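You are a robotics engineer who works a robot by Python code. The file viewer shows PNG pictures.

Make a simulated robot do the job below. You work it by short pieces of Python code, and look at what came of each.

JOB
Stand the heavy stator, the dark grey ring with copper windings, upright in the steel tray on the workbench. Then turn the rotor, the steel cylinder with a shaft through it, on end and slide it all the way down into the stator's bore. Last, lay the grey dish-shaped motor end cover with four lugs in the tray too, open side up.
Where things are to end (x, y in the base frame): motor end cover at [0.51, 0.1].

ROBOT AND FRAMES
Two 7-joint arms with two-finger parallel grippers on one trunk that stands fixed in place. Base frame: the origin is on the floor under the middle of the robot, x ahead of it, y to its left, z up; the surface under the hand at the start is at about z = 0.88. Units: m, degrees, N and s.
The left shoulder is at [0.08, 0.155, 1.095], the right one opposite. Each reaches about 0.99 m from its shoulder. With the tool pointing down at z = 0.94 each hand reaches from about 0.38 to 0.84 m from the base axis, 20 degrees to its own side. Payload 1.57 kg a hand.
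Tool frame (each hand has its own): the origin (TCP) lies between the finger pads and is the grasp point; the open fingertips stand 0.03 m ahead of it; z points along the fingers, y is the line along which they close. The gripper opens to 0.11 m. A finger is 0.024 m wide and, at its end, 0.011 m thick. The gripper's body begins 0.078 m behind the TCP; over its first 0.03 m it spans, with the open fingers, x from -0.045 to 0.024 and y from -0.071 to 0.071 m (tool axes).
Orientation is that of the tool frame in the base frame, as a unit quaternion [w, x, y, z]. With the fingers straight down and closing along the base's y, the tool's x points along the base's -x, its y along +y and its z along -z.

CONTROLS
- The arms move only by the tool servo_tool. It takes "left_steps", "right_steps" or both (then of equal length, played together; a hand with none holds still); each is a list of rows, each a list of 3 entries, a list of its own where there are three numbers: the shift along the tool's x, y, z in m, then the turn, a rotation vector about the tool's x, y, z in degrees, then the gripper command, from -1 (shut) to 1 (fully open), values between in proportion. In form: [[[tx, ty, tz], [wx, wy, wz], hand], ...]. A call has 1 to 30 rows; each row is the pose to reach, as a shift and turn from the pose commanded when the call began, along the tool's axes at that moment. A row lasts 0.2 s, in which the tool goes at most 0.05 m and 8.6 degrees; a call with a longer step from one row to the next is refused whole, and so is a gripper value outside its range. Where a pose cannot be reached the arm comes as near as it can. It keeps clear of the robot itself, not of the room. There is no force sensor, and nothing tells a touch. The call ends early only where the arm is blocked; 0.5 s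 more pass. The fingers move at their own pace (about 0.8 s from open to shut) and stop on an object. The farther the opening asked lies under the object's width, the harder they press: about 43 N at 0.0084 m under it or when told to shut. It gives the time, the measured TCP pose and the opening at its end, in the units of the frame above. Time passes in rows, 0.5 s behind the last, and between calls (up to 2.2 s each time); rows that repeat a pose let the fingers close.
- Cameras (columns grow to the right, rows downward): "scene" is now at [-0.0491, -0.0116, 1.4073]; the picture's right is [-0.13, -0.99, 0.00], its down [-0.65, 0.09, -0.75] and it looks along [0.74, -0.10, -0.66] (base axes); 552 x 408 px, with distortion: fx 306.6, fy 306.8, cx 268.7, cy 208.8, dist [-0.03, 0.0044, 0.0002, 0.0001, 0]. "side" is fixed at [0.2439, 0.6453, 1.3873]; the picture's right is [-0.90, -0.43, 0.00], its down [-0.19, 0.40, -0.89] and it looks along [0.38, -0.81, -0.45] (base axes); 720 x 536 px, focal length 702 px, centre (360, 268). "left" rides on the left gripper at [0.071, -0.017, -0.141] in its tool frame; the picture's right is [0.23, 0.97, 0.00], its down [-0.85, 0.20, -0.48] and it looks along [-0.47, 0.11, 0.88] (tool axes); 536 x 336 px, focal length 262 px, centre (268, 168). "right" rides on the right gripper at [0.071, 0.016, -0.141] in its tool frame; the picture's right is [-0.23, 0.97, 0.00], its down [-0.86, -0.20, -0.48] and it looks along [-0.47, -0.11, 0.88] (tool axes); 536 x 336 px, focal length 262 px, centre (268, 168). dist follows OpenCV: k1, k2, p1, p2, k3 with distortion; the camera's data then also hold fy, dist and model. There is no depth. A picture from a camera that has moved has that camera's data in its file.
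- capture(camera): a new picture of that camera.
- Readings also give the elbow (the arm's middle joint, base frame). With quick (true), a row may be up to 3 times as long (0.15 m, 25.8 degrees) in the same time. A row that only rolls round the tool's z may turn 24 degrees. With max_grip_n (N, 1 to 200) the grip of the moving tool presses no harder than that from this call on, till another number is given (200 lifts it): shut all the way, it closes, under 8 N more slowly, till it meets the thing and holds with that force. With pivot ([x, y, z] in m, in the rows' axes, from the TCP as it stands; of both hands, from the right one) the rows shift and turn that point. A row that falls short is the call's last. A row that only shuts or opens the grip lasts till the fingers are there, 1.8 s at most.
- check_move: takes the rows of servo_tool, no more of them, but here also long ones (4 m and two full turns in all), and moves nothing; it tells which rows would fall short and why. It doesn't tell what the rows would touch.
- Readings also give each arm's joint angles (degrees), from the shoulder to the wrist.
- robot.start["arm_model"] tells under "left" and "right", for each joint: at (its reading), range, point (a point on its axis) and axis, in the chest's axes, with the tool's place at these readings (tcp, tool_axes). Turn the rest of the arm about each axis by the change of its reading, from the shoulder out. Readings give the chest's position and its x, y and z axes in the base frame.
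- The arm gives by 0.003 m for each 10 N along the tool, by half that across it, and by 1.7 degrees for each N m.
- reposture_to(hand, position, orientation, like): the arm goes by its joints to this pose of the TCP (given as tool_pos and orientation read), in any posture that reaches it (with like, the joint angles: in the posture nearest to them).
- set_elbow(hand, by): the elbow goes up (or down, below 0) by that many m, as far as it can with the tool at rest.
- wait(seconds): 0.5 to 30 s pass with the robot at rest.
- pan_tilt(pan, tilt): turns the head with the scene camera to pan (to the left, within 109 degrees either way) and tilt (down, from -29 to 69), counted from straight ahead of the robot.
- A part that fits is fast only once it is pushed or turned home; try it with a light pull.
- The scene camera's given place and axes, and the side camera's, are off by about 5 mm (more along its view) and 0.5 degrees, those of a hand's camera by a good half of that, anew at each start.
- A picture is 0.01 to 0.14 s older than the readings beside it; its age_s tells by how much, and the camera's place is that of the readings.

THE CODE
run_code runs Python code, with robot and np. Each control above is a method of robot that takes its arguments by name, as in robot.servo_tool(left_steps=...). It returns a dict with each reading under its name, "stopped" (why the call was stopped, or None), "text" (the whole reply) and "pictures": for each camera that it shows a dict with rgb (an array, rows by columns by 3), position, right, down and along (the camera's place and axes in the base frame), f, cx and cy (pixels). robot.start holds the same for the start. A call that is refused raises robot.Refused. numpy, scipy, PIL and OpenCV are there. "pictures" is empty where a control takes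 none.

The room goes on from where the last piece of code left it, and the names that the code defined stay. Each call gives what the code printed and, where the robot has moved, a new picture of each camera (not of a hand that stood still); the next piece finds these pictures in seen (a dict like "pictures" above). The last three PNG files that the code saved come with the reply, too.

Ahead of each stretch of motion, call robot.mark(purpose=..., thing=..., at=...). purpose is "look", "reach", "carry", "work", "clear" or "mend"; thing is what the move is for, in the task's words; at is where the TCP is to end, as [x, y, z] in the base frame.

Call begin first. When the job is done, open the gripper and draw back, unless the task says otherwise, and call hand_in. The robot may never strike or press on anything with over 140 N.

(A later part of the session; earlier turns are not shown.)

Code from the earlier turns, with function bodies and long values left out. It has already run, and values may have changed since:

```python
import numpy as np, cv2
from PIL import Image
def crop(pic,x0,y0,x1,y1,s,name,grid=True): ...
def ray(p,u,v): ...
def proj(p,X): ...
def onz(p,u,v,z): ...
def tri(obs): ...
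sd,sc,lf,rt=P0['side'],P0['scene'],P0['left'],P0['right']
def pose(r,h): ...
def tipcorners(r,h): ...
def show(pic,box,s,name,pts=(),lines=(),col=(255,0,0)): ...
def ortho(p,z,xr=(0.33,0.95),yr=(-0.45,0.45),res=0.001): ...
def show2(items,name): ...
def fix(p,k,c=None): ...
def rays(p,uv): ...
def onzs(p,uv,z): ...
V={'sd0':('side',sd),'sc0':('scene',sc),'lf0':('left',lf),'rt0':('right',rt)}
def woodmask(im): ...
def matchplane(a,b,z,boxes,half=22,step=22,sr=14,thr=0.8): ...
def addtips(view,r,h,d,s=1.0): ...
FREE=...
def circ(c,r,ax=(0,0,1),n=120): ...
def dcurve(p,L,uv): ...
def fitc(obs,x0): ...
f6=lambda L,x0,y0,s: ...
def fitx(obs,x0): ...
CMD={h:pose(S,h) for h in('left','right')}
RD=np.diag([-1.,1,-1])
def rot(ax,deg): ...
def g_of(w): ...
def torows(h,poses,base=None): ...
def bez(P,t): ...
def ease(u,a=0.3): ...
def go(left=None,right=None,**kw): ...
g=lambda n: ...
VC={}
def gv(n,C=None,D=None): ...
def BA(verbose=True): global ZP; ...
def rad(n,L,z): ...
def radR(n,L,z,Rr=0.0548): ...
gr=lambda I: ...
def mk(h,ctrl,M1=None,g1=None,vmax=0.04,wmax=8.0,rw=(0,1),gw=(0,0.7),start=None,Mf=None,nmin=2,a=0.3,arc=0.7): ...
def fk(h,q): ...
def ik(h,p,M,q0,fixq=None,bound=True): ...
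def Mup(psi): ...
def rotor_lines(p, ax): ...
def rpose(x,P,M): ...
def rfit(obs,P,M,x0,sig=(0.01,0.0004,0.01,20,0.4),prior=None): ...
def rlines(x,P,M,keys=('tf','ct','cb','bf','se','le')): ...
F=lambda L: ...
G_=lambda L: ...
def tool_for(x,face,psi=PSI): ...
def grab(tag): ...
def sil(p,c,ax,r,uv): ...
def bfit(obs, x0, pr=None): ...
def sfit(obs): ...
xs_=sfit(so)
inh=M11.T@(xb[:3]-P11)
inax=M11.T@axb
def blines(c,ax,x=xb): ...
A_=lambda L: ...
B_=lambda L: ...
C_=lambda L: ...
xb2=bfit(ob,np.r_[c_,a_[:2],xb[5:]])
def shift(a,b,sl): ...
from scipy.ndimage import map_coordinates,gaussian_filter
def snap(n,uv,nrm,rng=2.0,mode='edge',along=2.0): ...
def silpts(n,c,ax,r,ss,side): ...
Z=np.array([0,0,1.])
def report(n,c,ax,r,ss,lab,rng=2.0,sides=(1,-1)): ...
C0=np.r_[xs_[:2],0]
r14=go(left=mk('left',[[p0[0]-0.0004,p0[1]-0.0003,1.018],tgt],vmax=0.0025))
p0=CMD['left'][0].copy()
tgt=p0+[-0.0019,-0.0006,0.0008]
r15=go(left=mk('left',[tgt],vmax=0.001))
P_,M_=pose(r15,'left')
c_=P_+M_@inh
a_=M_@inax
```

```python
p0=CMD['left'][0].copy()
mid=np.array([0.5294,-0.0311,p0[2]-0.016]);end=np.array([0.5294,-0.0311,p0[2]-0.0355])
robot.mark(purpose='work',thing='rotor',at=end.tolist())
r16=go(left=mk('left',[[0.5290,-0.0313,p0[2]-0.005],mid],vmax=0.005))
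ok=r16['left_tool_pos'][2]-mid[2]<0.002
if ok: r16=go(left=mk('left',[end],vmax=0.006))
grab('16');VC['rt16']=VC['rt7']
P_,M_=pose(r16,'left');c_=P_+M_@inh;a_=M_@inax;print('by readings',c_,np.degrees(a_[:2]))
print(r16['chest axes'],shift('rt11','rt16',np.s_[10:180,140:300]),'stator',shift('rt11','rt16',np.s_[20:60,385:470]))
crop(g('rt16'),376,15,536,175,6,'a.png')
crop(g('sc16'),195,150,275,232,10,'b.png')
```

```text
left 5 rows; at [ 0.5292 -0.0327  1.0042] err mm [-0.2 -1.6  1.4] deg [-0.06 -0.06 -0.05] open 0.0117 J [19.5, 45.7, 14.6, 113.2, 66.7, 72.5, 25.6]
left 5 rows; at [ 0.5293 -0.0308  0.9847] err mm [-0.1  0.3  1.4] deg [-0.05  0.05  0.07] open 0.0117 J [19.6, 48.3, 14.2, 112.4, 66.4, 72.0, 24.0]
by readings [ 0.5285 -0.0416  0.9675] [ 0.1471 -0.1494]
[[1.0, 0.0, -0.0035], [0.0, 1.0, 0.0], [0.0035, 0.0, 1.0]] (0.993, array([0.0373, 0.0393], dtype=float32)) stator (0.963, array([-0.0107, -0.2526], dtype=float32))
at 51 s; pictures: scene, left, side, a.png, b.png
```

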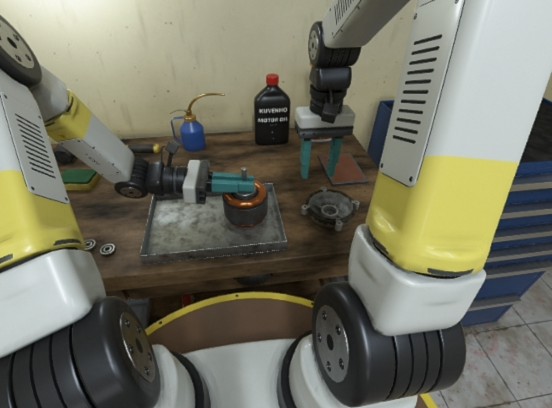

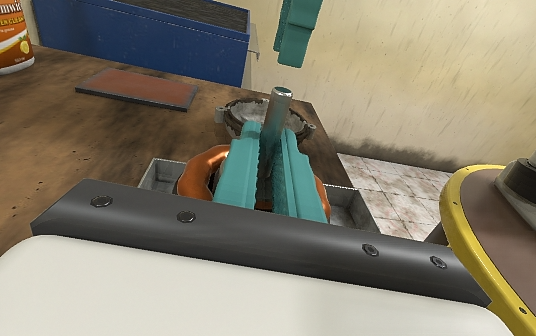

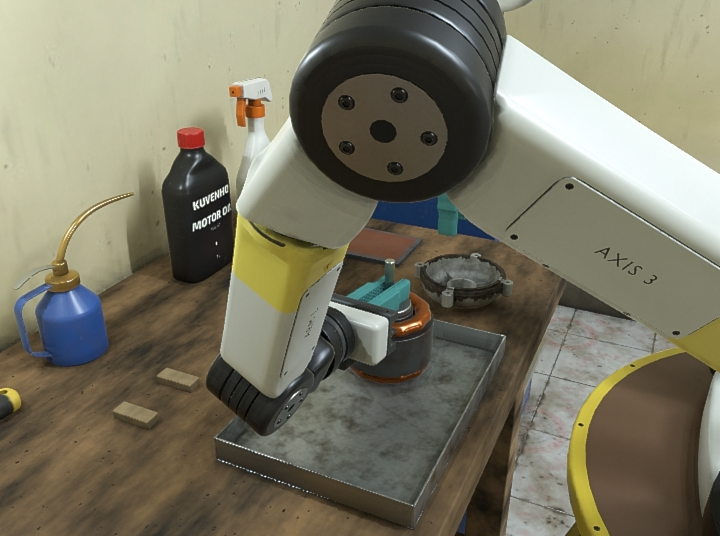

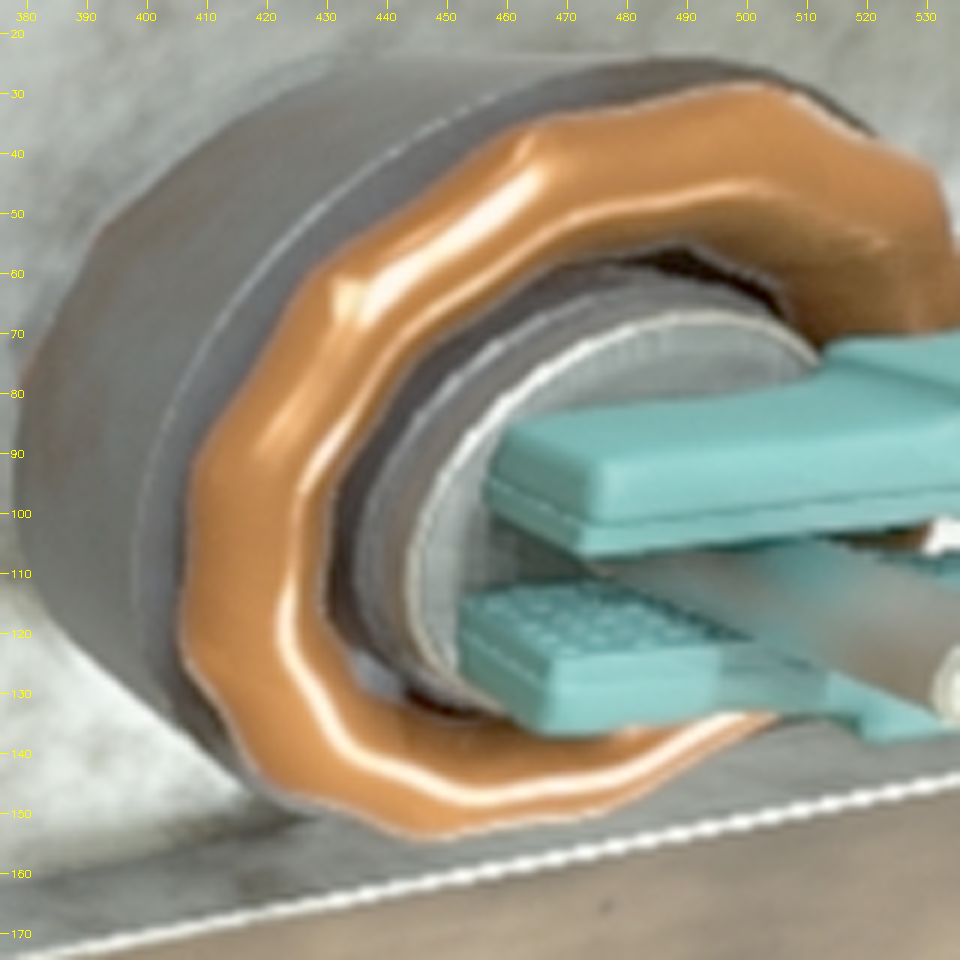

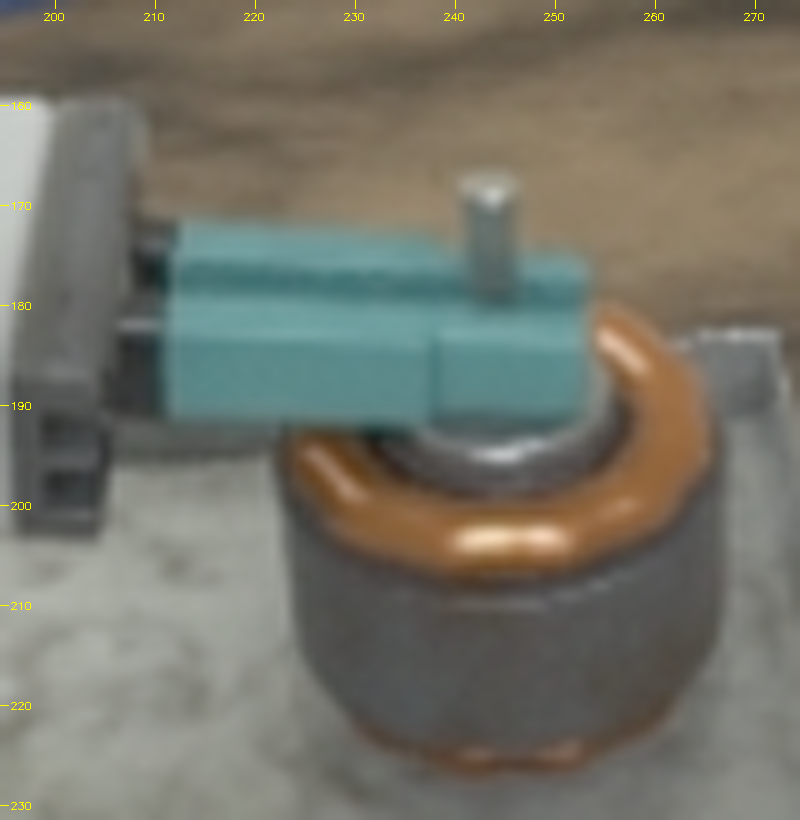

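```python
end=CMD['left'][0]-[0,0,0.005]
robot.mark(purpose='work',thing='rotor',at=end.tolist())
r17=go(left=mk('left',[end],vmax=0.003))
grab('17');VC['rt17']=VC['rt7']
P_,M_=pose(r17,'left');c_=P_+M_@inh;a_=M_@inax;print('by readings',c_,np.degrees(a_[:2]))
print('shaft in side',shift('sd16','sd17',np.s_[255:278,380:402]),'rotor in right',shift('rt16','rt17',np.s_[66:100,440:470]))
Image.fromarray(cv2.resize(np.hstack([g('rt16')['rgb'][40:165,416:536],g('rt17')['rgb'][40:165,416:536]]),None,fx=6,fy=6,interpolation=cv2.INTER_CUBIC)).save('a.png')
```

```text
left 2 rows; at [ 0.5292 -0.0305  0.9827] err mm [-0.2  0.6  4.4] deg [-0.12 -0.01  0.12] open 0.0117 J [19.6, 48.6, 14.2, 112.3, 66.4, 72.0, 23.8]
by readings [ 0.5285 -0.0414  0.9655] [ 0.0899 -0.0868]
shaft in side (0.983, array([-0.0991,  0.897 ], dtype=float32)) rotor in right (0.987, array([-0.8729, -0.1343], dtype=float32))
at 51 s; pictures: scene, side, a.png
```

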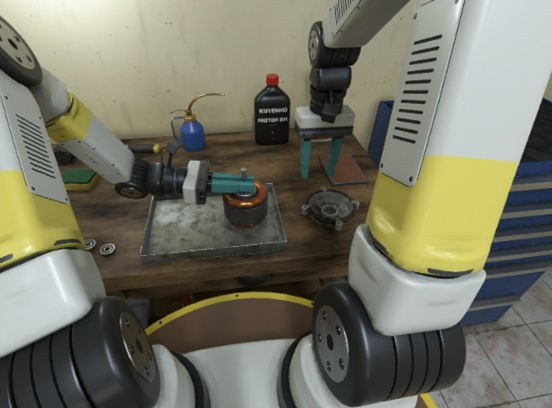

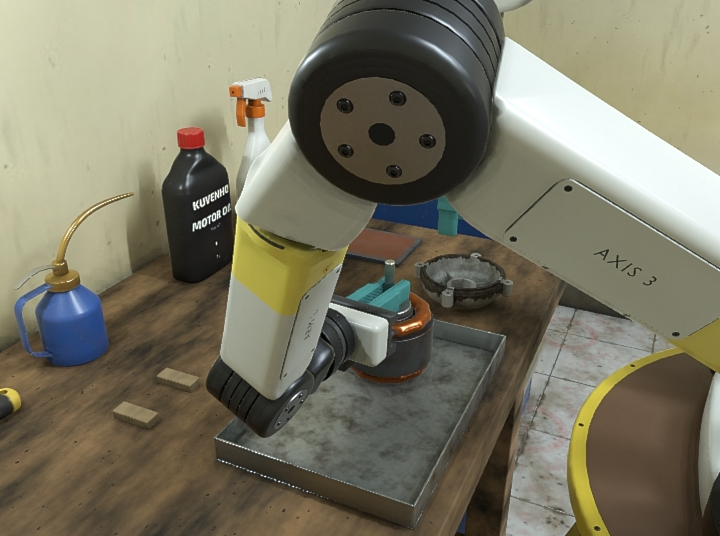

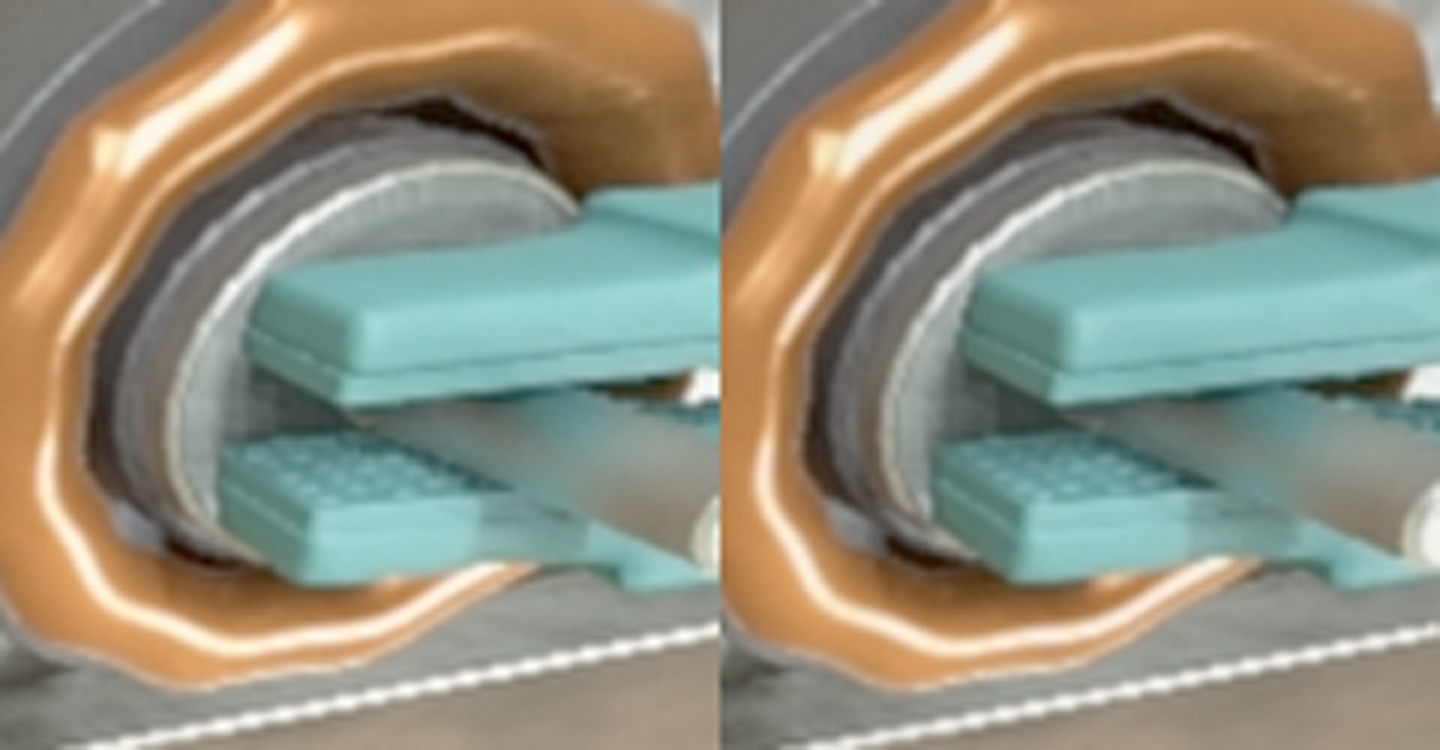

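```python
LE=np.array([0.66,0.19,1.10])
p0,M0=CMD['left'];p1=p0+[0,0,0.004]
path=mk('left',[p1-M0[:,2]*0.05+[0,0,0.03],[0.55,0.10,1.08],LE],start=(p1,M0,g_of(0.04)),vmax=0.038)
print(robot.check_move(left_steps=torows('left',[(p1,M0,g_of(0.04))]+path))['text'])
robot.mark(purpose='clear',thing='rotor',at=LE.tolist())
r=go(left=[(p1,M0,g_of(0.04)),(p1,M0,g_of(0.04))])
assert r['left_opening']>0.035
r18=go(left=path)
grab('18');VC['rt18']=VC['rt7']
Image.fromarray(cv2.resize(np.hstack([g('rt17')['rgb'][15:165,376:536],g('rt18')['rgb'][15:165,376:536]]),None,fx=5,fy=5,interpolation=cv2.INTER_CUBIC)).save('a.png')
show(g('sd18'),(335,245,445,392),6,'b.png',[],blines(np.r_[xs_[:2],0.9654],Z,xb2)[::4])
```

```text
every row is in reach
left 2 rows; at [ 0.5288 -0.0311  0.985 ] err mm [-0.6  0.   2.7] deg [ 0.28 -0.08  0.06] open 0.0405 J [19.5, 48.1, 14.2, 112.4, 66.3, 71.8, 24.2]
left 12 rows; at [0.659  0.1908 1.1026] err mm [-1.   0.8  2.6] deg [ 0.46 -0.03  0.12] open 0.0405 J [29.0, 51.8, 9.4, 67.6, 56.1, 102.8, 55.6]
at 55 s; pictures: scene, left, side, a.png, b.png
```

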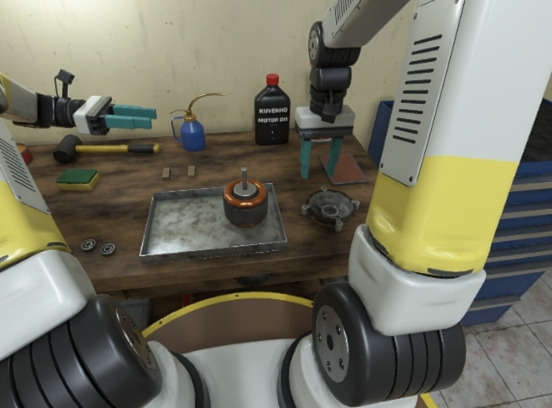

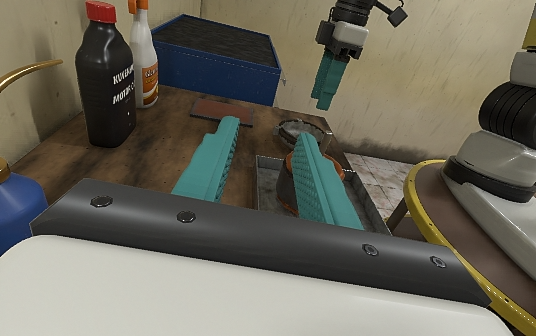

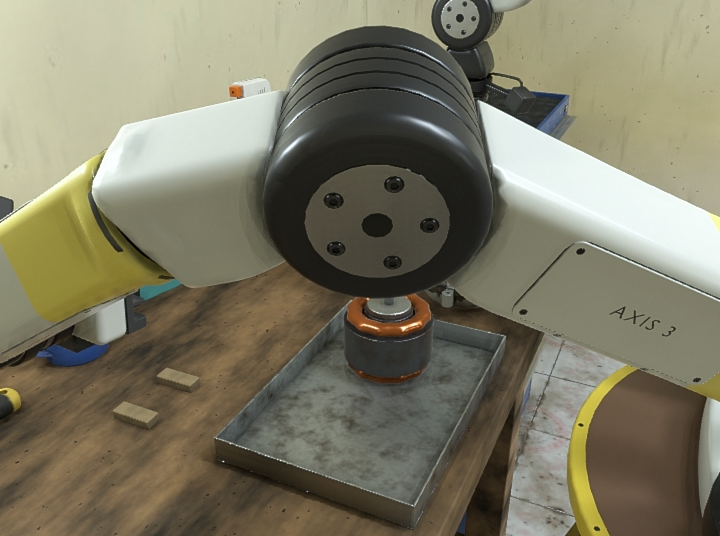

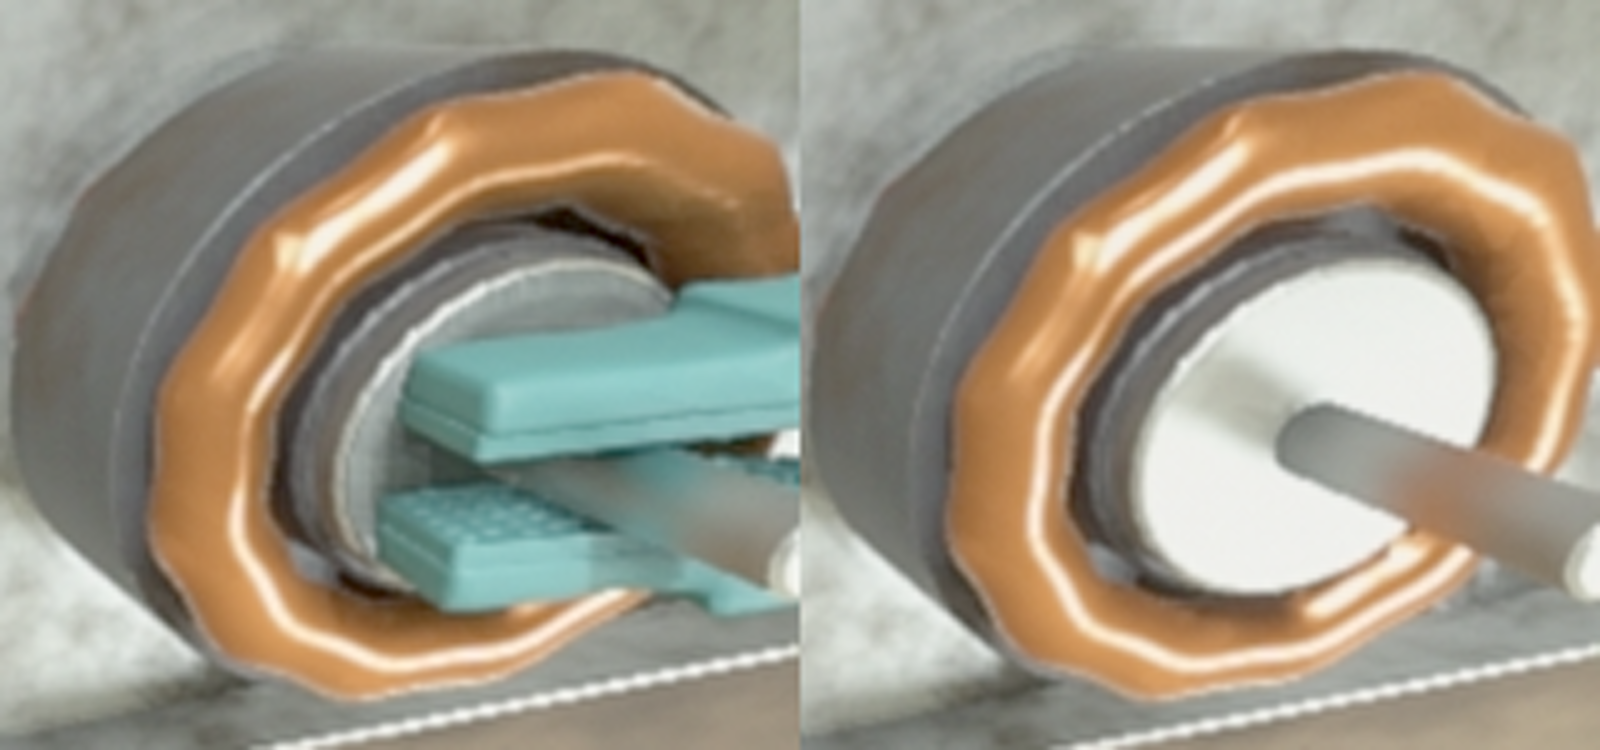

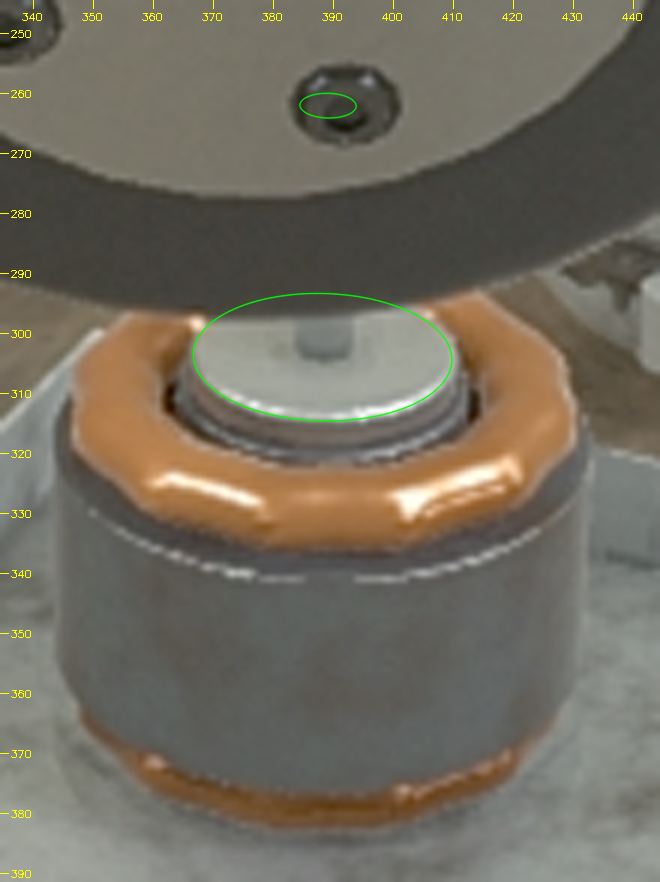

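```python
D_=lambda L:f6(L,145,15,6)
CC=np.mean([tri([(gv(n),u,v) for n,u,v in FREE[k]])[0] for k in 'ABCD'],0);print('cover centre',CC)
rr=lambda L,z:np.linalg.norm(onzs(gv('rt7'),D_(L),z)[:,:2]-CC[:2],axis=1)
print('lug B outer',rr([(927,470)],0.917),'bridge inner',rr([(802,500)],0.919))
print('rim inner',rr([(480,222),(700,315),(810,580),(720,775),(160,500),(240,310),(290,785)],0.919),'rim outer',rr([(108,490),(690,835),(230,795),(480,188),(730,300)],0.919))
X,e=tri([(gv('sd0'),446.3,271.7),(gv('rt7'),*D_([(385,755)])[0])]);print('rib end',X,e,np.linalg.norm(X[:2]-CC[:2]))
prof=[(0.06,0.919),(0.06,0.905),(0.056,0.895),(0.045,0.885),(0.03,0.879)]
show(g('sd0'),(405,240,525,320),8,'a.png',[],[circ([CC[0],CC[1],z],r) for r,z in prof])
CG=np.array([CC[0]+0.0015,CC[1]+0.0625,0.936])
CP=np.array([0.51+0.0015,0.1+0.0625,0.938])
seq=[(CG,RD,-0.3),(CG+[0,0,0.1],RD,-1),(np.array([0.5,-0.05,1.10]),RD,-1),(np.array([0.51,0.13,1.10]),RD,-1),(CP+[0,0,0.07],RD,-1),(CP,RD,-1)]
print(robot.check_move(right_steps=torows('right',seq))['text'])
```

```text
cover centre [ 0.5005 -0.251   0.9175]
lug B outer [0.0746] bridge inner [0.0538]
rim inner [0.0535 0.0541 0.0541 0.0537 0.0539 0.0539 0.0548] rim outer [0.0622 0.0592 0.0642 0.0582 0.0588]
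rib end [ 0.5366 -0.2869  0.8943] [0.3, 0.3] 0.05098259506929784
every row is in reach
at 55 s; pictures: scene, side, a.png
```

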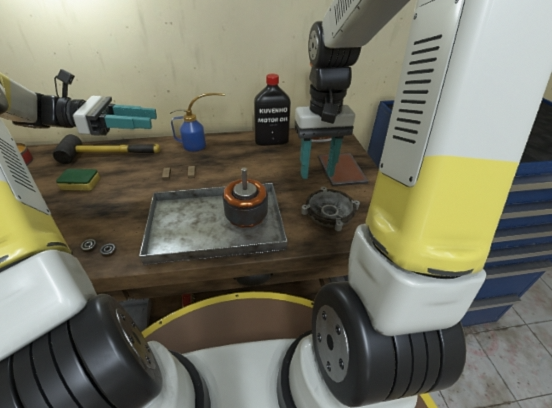

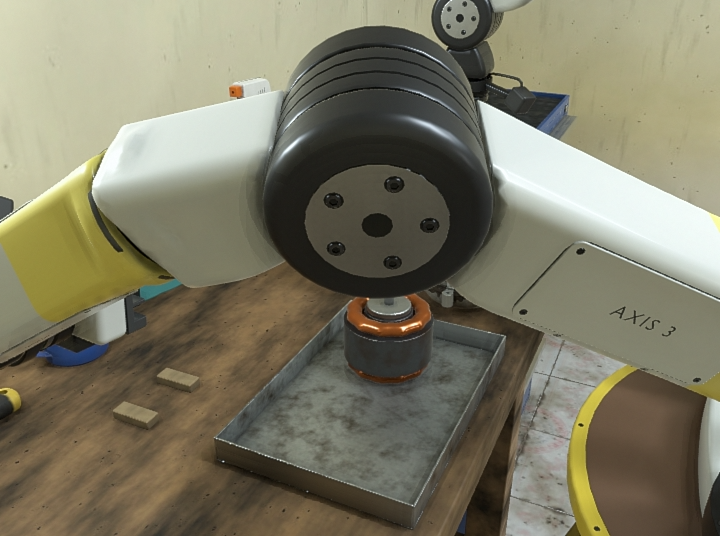

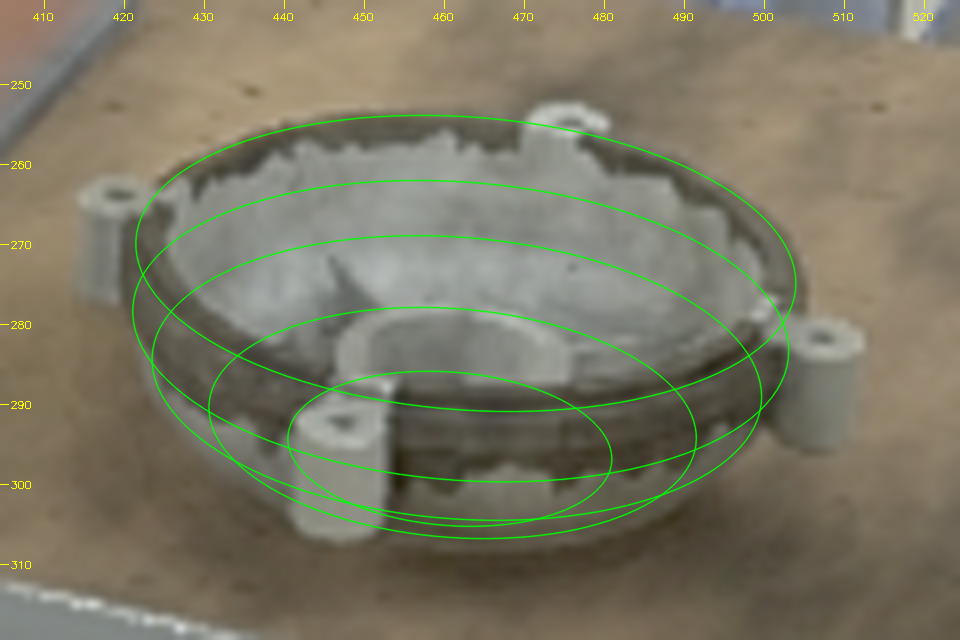

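```python
CG=np.array([CC[0]+0.0015,CC[1]+0.063,0.932])
robot.mark(purpose='reach',thing='motor end cover',at=CG.tolist())
p=mk('right',[[CG[0],CG[1],1.0],CG+[0,0,0.03],CG],g1=g_of(0.042),vmax=0.028,gw=(0,0.01))
r19=go(right=p+[(CG,RD,-1.0)])
w=robot.wait(seconds=1.0);print(w['right_opening'],w['right_tool_pos'],w['right_orientation']);r19=w
grab('19')
crop(g('rt19'),40,0,340,240,4,'a.png')
```

```text
right 7 rows; at [ 0.5003 -0.1885  0.9333] err mm [-1.7 -0.5  1.3] deg [-0.23  0.11 -0.23] open 0.0227 J [-3.4, 22.5, -7.2, 122.2, -11.4, 35.5, 6.3]
0.0227 [0.5003, -0.1885, 0.9333] [-0.001, 0.002, 1.0, -0.002]
at 59 s; pictures: scene, right, side, a.png
```

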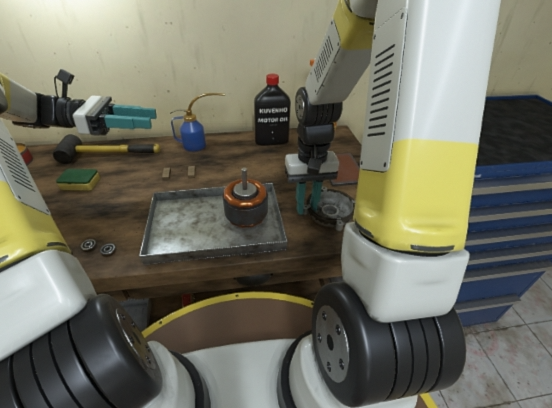

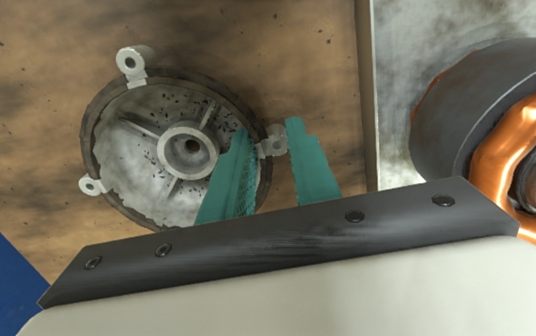

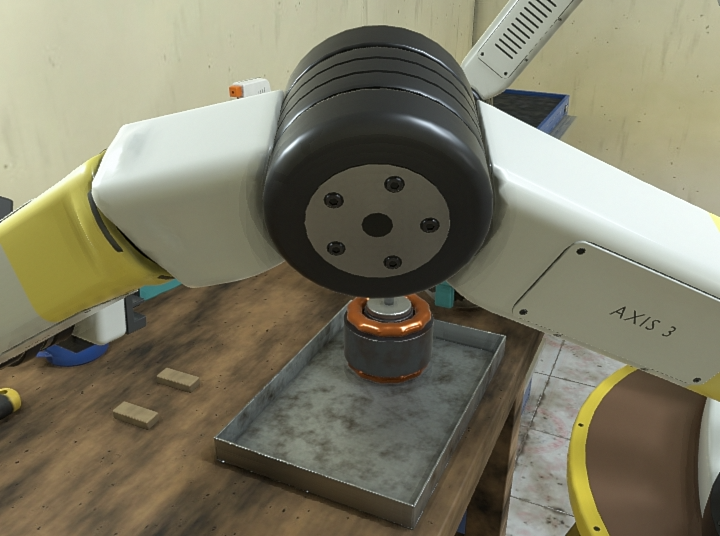

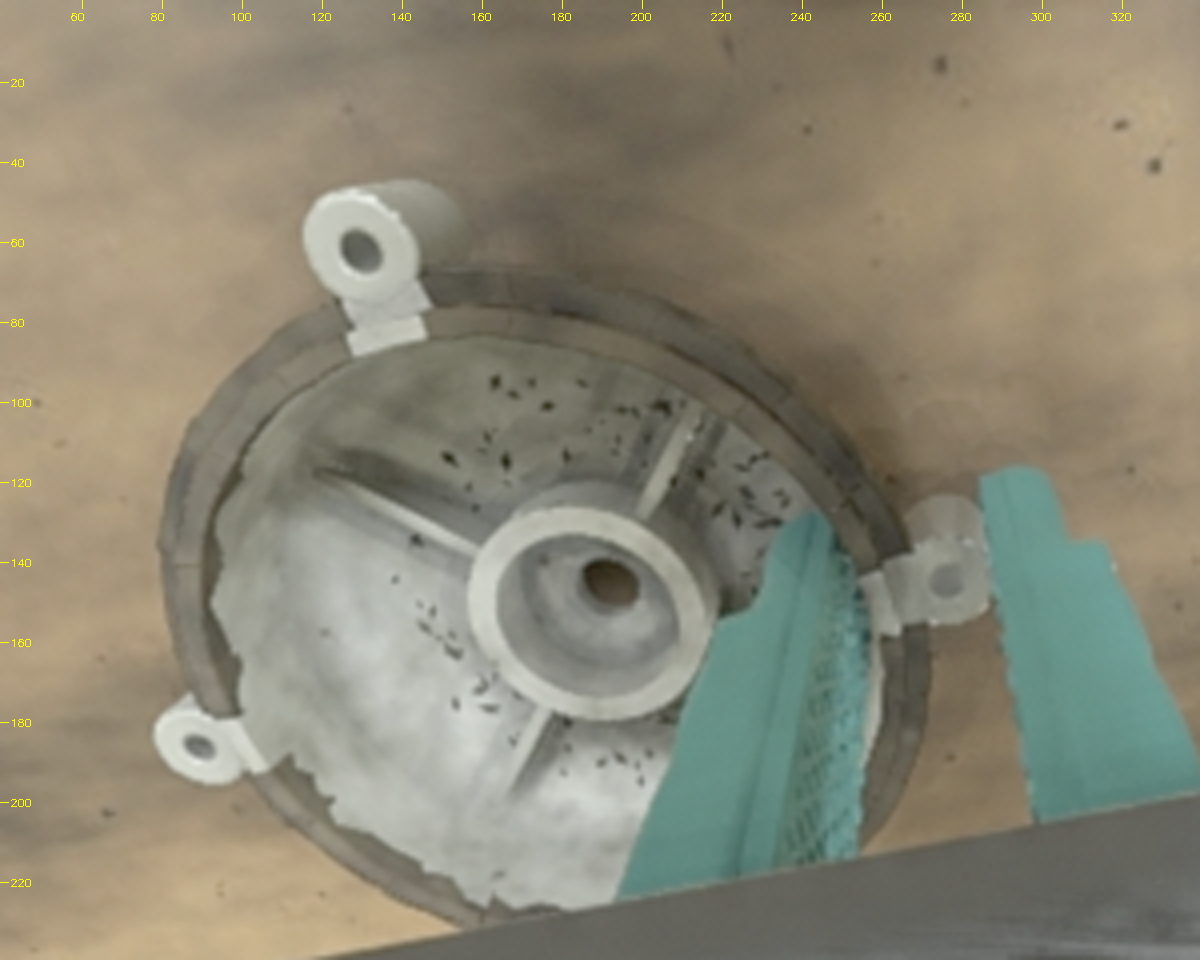

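```python
CP=np.array([0.51+0.0015,0.1+0.0625,0.934])
robot.mark(purpose='carry',thing='motor end cover',at=CP.tolist())
r20=go(right=mk('right',[CG+[0,0,0.035]],vmax=0.01,a=0.45))
grab('20')
Image.fromarray(cv2.resize(np.hstack([g('rt19')['rgb'][30:240,70:330],g('rt20')['rgb'][30:240,70:330]]),None,fx=3,fy=3,interpolation=cv2.INTER_CUBIC)).save('a.png')
print('lug shifts px',shift('rt19','rt20',np.s_[52:76,119:142]),shift('rt19','rt20',np.s_[130:178,160:210]))
```

```text
right 6 rows; at [ 0.5003 -0.1874  0.9661] err mm [-1.7  0.5 -0.9] deg [ 0.11  0.11 -0.11] open 0.0227 J [-3.8, 18.6, -6.7, 120.9, -10.7, 40.6, 5.8]
lug shifts px (0.989, array([0.1125, 0.5387], dtype=float32)) (0.985, array([ 0.5758, -0.0971], dtype=float32))
at 60 s; pictures: scene, right, side, a.png
```

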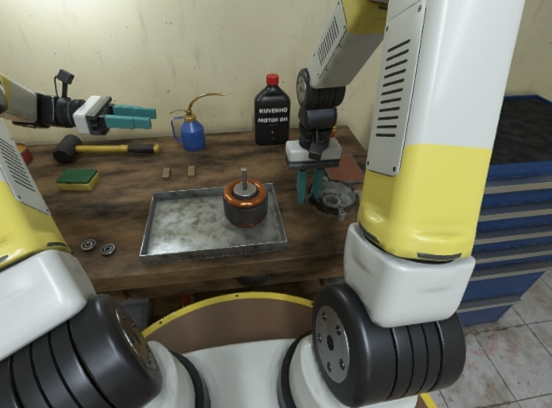

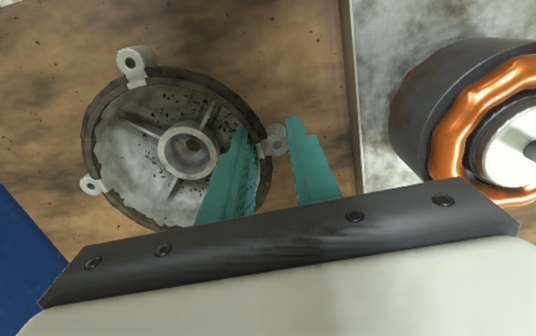

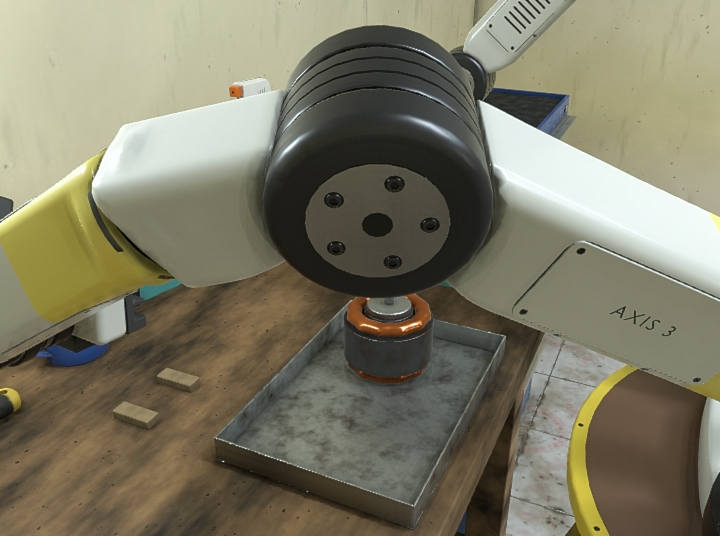

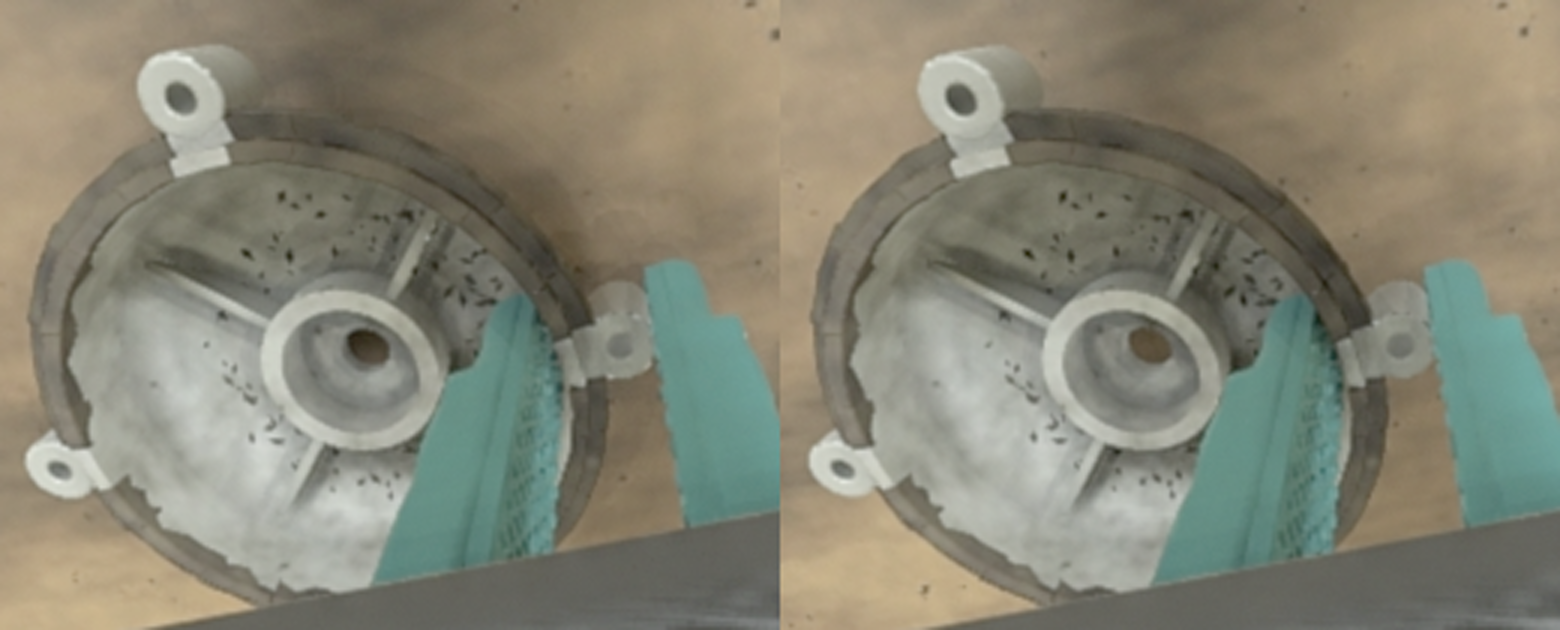

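```python
off=np.r_[CC[:2],0.879]-np.array(r19['right_tool_pos'])   # cover's bottom centre from the TCP
CP=np.array([0.51-off[0]+0.0015,0.1-off[1],CG[2]+0.002]);print(off,CP)
H=CP+[0,0,0.035]
p=mk('right',[[0.50,-0.188,1.13],[0.485,-0.12,1.11],[0.48,0.10,1.11],[0.505,0.175,1.16],[CP[0],CP[1],1.03],H],vmax=0.032,a=0.3,arc=0.8)
cov=np.vstack([circ(off+[0,0,z],r,n=40) for r,z in[(0.02,0),(0.045,0.003),(0.06,0.018),(0.075,0.019),(0.075,0.04)]]+[[[0,0.03,-0.03]]])
obst=np.vstack([circ([*xs_[:2],z],0.055,n=60) for z in(0.92,0.946,0.962)]+[[[*xs_[:2],z] for z in np.linspace(0.96,1.022,12)]])
from scipy.spatial.distance import cdist
print(len(p));print([(q[0].round(3).tolist(),round(cdist(cov+q[0],obst).min(),3)) for q in p])
ck=robot.check_move(right_steps=torows('right',p))['text'];print(ck)
assert min(cdist(cov+q[0],obst[-12:]).min() for q in p)>0.022 and min(cdist(cov+q[0],obst).min() for q in p)>0.011 and 'every row' in ck
robot.mark(purpose='carry',thing='motor end cover',at=CP.tolist())
r21=go(right=p)
grab('21')
print('lug shifts px',shift('rt20','rt21',np.s_[52:76,119:142]),shift('rt20','rt21',np.s_[130:178,160:210]))
```

```text
[ 0.0002 -0.0625 -0.0543] [0.5113 0.1625 0.934 ]
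26
[([0.502, -0.188, 0.969], np.float64(0.067)), ([0.502, -0.188, 0.975], np.float64(0.066)), ([0.502, -0.188, 0.986], np.float64(0.066)), ([0.501, -0.186, 1.0], np.float64(0.065)), ([0.501, -0.184, 1.018], np.float64(0.068)), ([0.499, -0.178, 1.039], np.float64(0.073)), ([0.498, -0.165, 1.06], np.float64(0.082)), ([0.496, -0.145, 1.079], np.float64(0.086)), ([0.494, -0.118, 1.092], np.float64(0.072)), ([0.492, -0.089, 1.101], np.float64(0.061)), ([0.491, -0.059, 1.106], np.float64(0.052)), ([0.491, -0.028, 1.11], np.float64(0.041)), ([0.491, 0.003, 1.112], np.float64(0.039)), ([0.492, 0.033, 1.112], np.float64(0.039)), ([0.494, 0.063, 1.11], np.float64(0.038)), ([0.496, 0.092, 1.105], np.float64(0.045)), ([0.499, 0.119, 1.095], np.float64(0.047)), ([0.503, 0.141, 1.079], np.float64(0.051)), ([0.506, 0.155, 1.057], np.float64(0.055)), ([0.509, 0.16, 1.034], np.float64(0.038)), ([0.51, 0.162, 1.014], np.float64(0.02)), ([0.511, 0.163, 0.998], np.float64(0.012)), ([0.511, 0.163, 0.985], np.float64(0.012)), ([0.511, 0.163, 0.976], np.float64(0.012)), ([0.511, 0.162, 0.971], np.float64(0.013)), ([0.511, 0.162, 0.969], np.float64(0.014))]
every row is in reach
right 26 rows; at [0.509  0.1632 0.9707] err mm [-2.3  0.8  1.7] deg [ 0.    0.11 -0.11] open 0.0227 J [-33.9, 37.4, 5.5, 98.1, -13.5, 51.1, 47.7]
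lug shifts px (0.975, array([-0.1256,  0.1249], dtype=float32)) (0.855, array([-0.7382,  0.2281], dtype=float32))
at 66 s; pictures: scene, right, side
```

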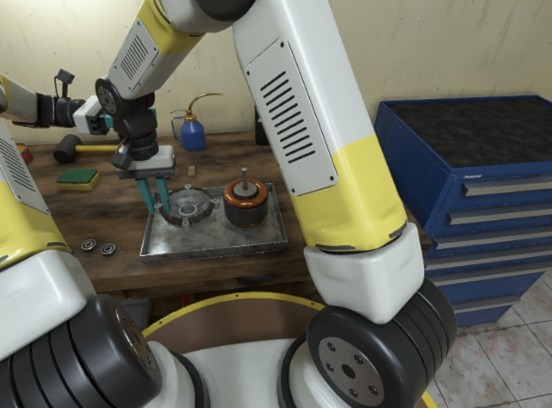

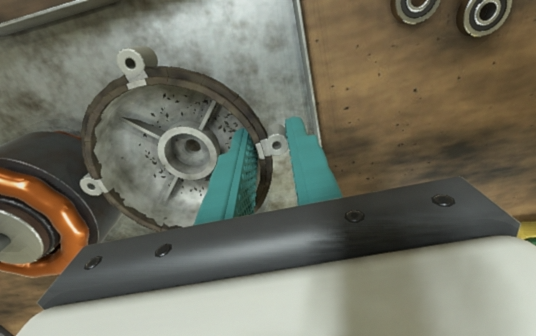

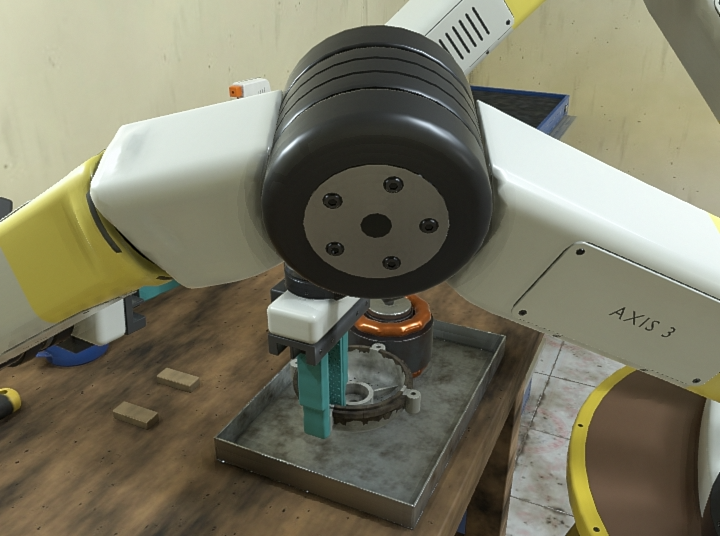

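```python
CP2=CP+[0.0006,-0.0005,-0.0005]
robot.mark(purpose='carry',thing='motor end cover',at=CP2.tolist())
r22=go(right=mk('right',[CP2],vmax=0.012))
E=np.array([0.515,0.15,1.08])
robot.mark(purpose='clear',thing='motor end cover',at=E.tolist())
r=go(right=[(CP2,RD,g_of(0.034))])
assert r['right_opening']>0.031
r23=go(right=mk('right',[CP2+[0,0,0.06],CP2+[0,0,0.10],E],g1=g_of(0.07),gw=(0.5,1),vmax=0.035))
grab('23')
crop(g('sd23'),260,245,450,460,5,'a.png')
crop(g('rt23'),40,20,340,220,4,'b.png')
```

```text
right 5 rows; at [0.5098 0.1628 0.9351] err mm [-2.1  0.8  1.6] deg [-0.57  0.11 -0.23] open 0.0227 J [-34.3, 40.5, 4.5, 99.2, -14.5, 47.3, 48.6]
right 1 rows; at [0.5106 0.1615 0.9332] err mm [-1.3 -0.5 -0.3] deg [-0.23  0.11 -0.11] open 0.0336 J [-34.1, 40.5, 4.6, 99.6, -14.4, 46.6, 48.4]
right 7 rows; at [0.5137 0.1492 1.0801] err mm [-1.3 -0.8  0.1] deg [ 0.   -0.11 -0.23] open 0.0698 J [-33.7, 29.3, 6.3, 91.4, -11.3, 65.4, 44.7]
at 70 s; pictures: scene, right, side, a.png, b.png
```

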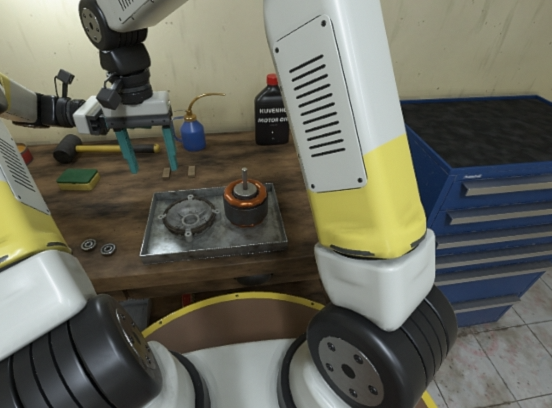

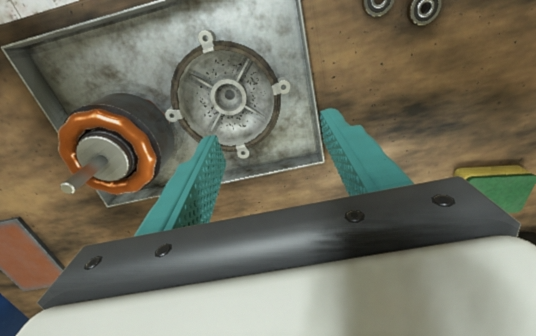

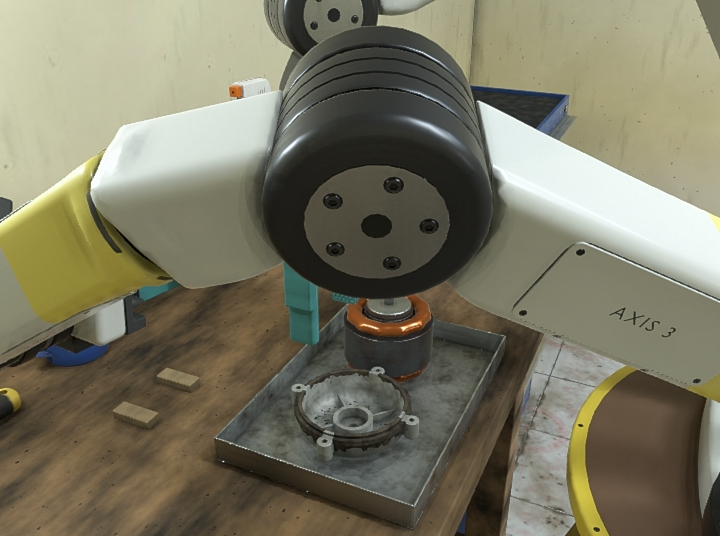

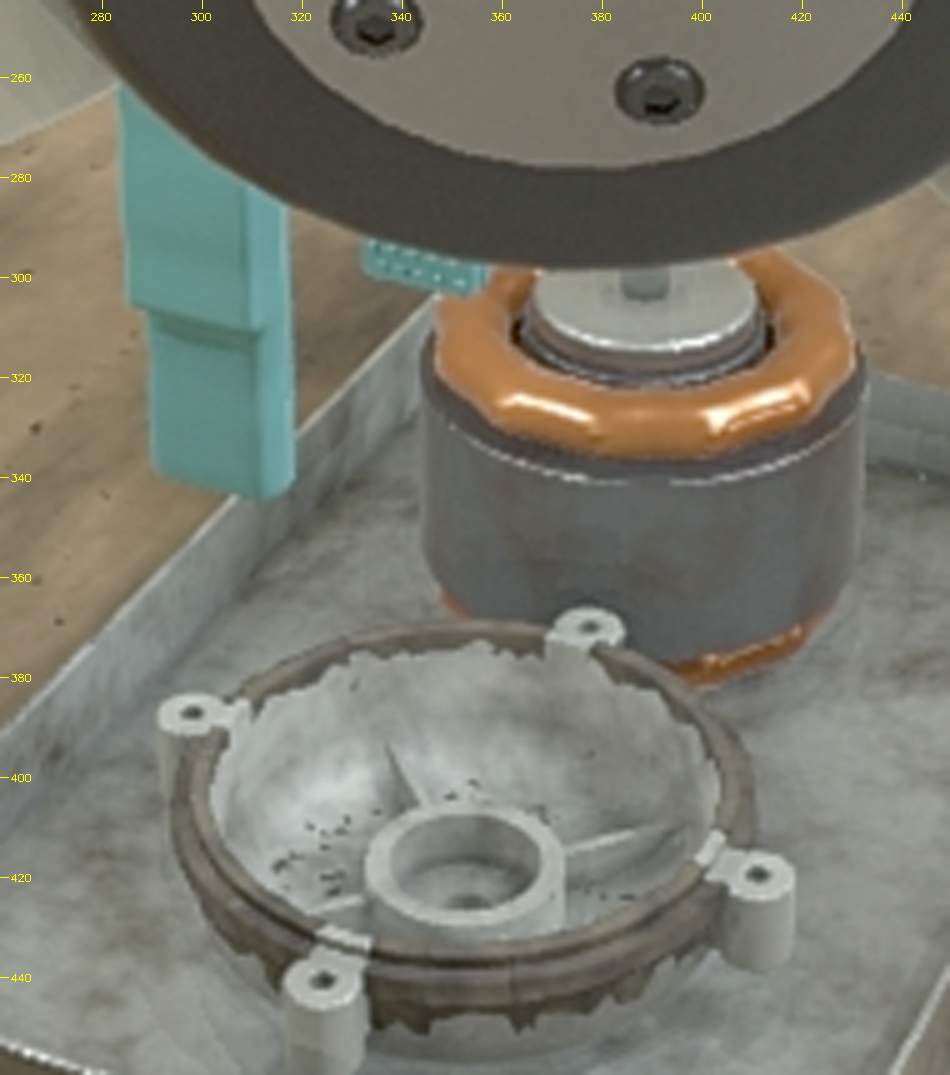

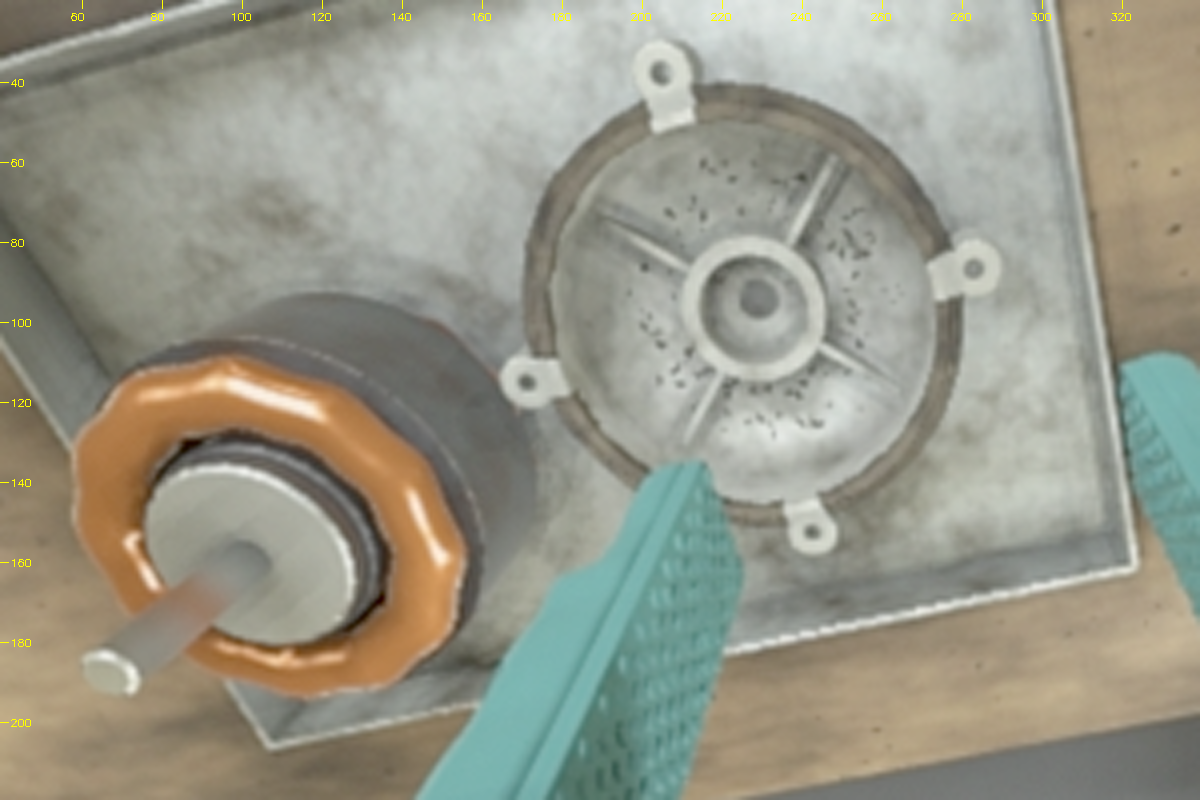

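```python
Sd=lambda X,Y:f6([(X,Y)],260,245,5)[0];Rt=lambda X,Y:f6([(X,Y)],40,20,4)[0]
L=[tri([(gv('sd23'),*Sd(*a_)),(gv('rt23'),*Rt(*b_))])[0] for a_,b_ in[((192,712),(812,531)),((323,981),(974,268)),((759,874),(661,71)),((591,626),(527,382))]]
print(np.array(L),'centre',np.mean(L,0))
print('rotor shaft top',tri([(gv('rt23'),*Rt(109,672)),(gv('sc23'),*proj(gv('sc23'),[*xs_[:2],1.0215])[0])]),onz(gv('rt23'),*Rt(109,672),1.0215))
print('stator shift in side px',shift('sd18','sd23',np.s_[305:360,345:436]))
print('chock corners',onzs(gv('sd23'),[(147.5,422.5),(198.5,377)],0.889))
Image.fromarray(cv2.resize(np.dstack([gr(sc['rgb']),gr(V['sc23'][1]['rgb']),gr(V['sc23'][1]['rgb'])]).astype(np.uint8)[50:280,40:380],None,fx=3.5,fy=3.5,interpolation=cv2.INTER_CUBIC)).save('a.png')
```

```text
[[0.5769 0.0991 0.9189]
 [0.5089 0.1655 0.9189]
 [0.4424 0.0974 0.9192]
 [0.5109 0.0304 0.9185]] centre [0.5098 0.0981 0.9189]
rotor shaft top (array([ 0.5282, -0.0403,  1.0229]), [0.8, 0.8]) [ 0.5294 -0.0427  1.0215]
stator shift in side px (0.983, array([-0.0317,  0.0086], dtype=float32))
chock corners [[0.7142 0.1916 0.889 ]
 [0.7161 0.0984 0.889 ]]
at 70 s; pictures: a.png
```

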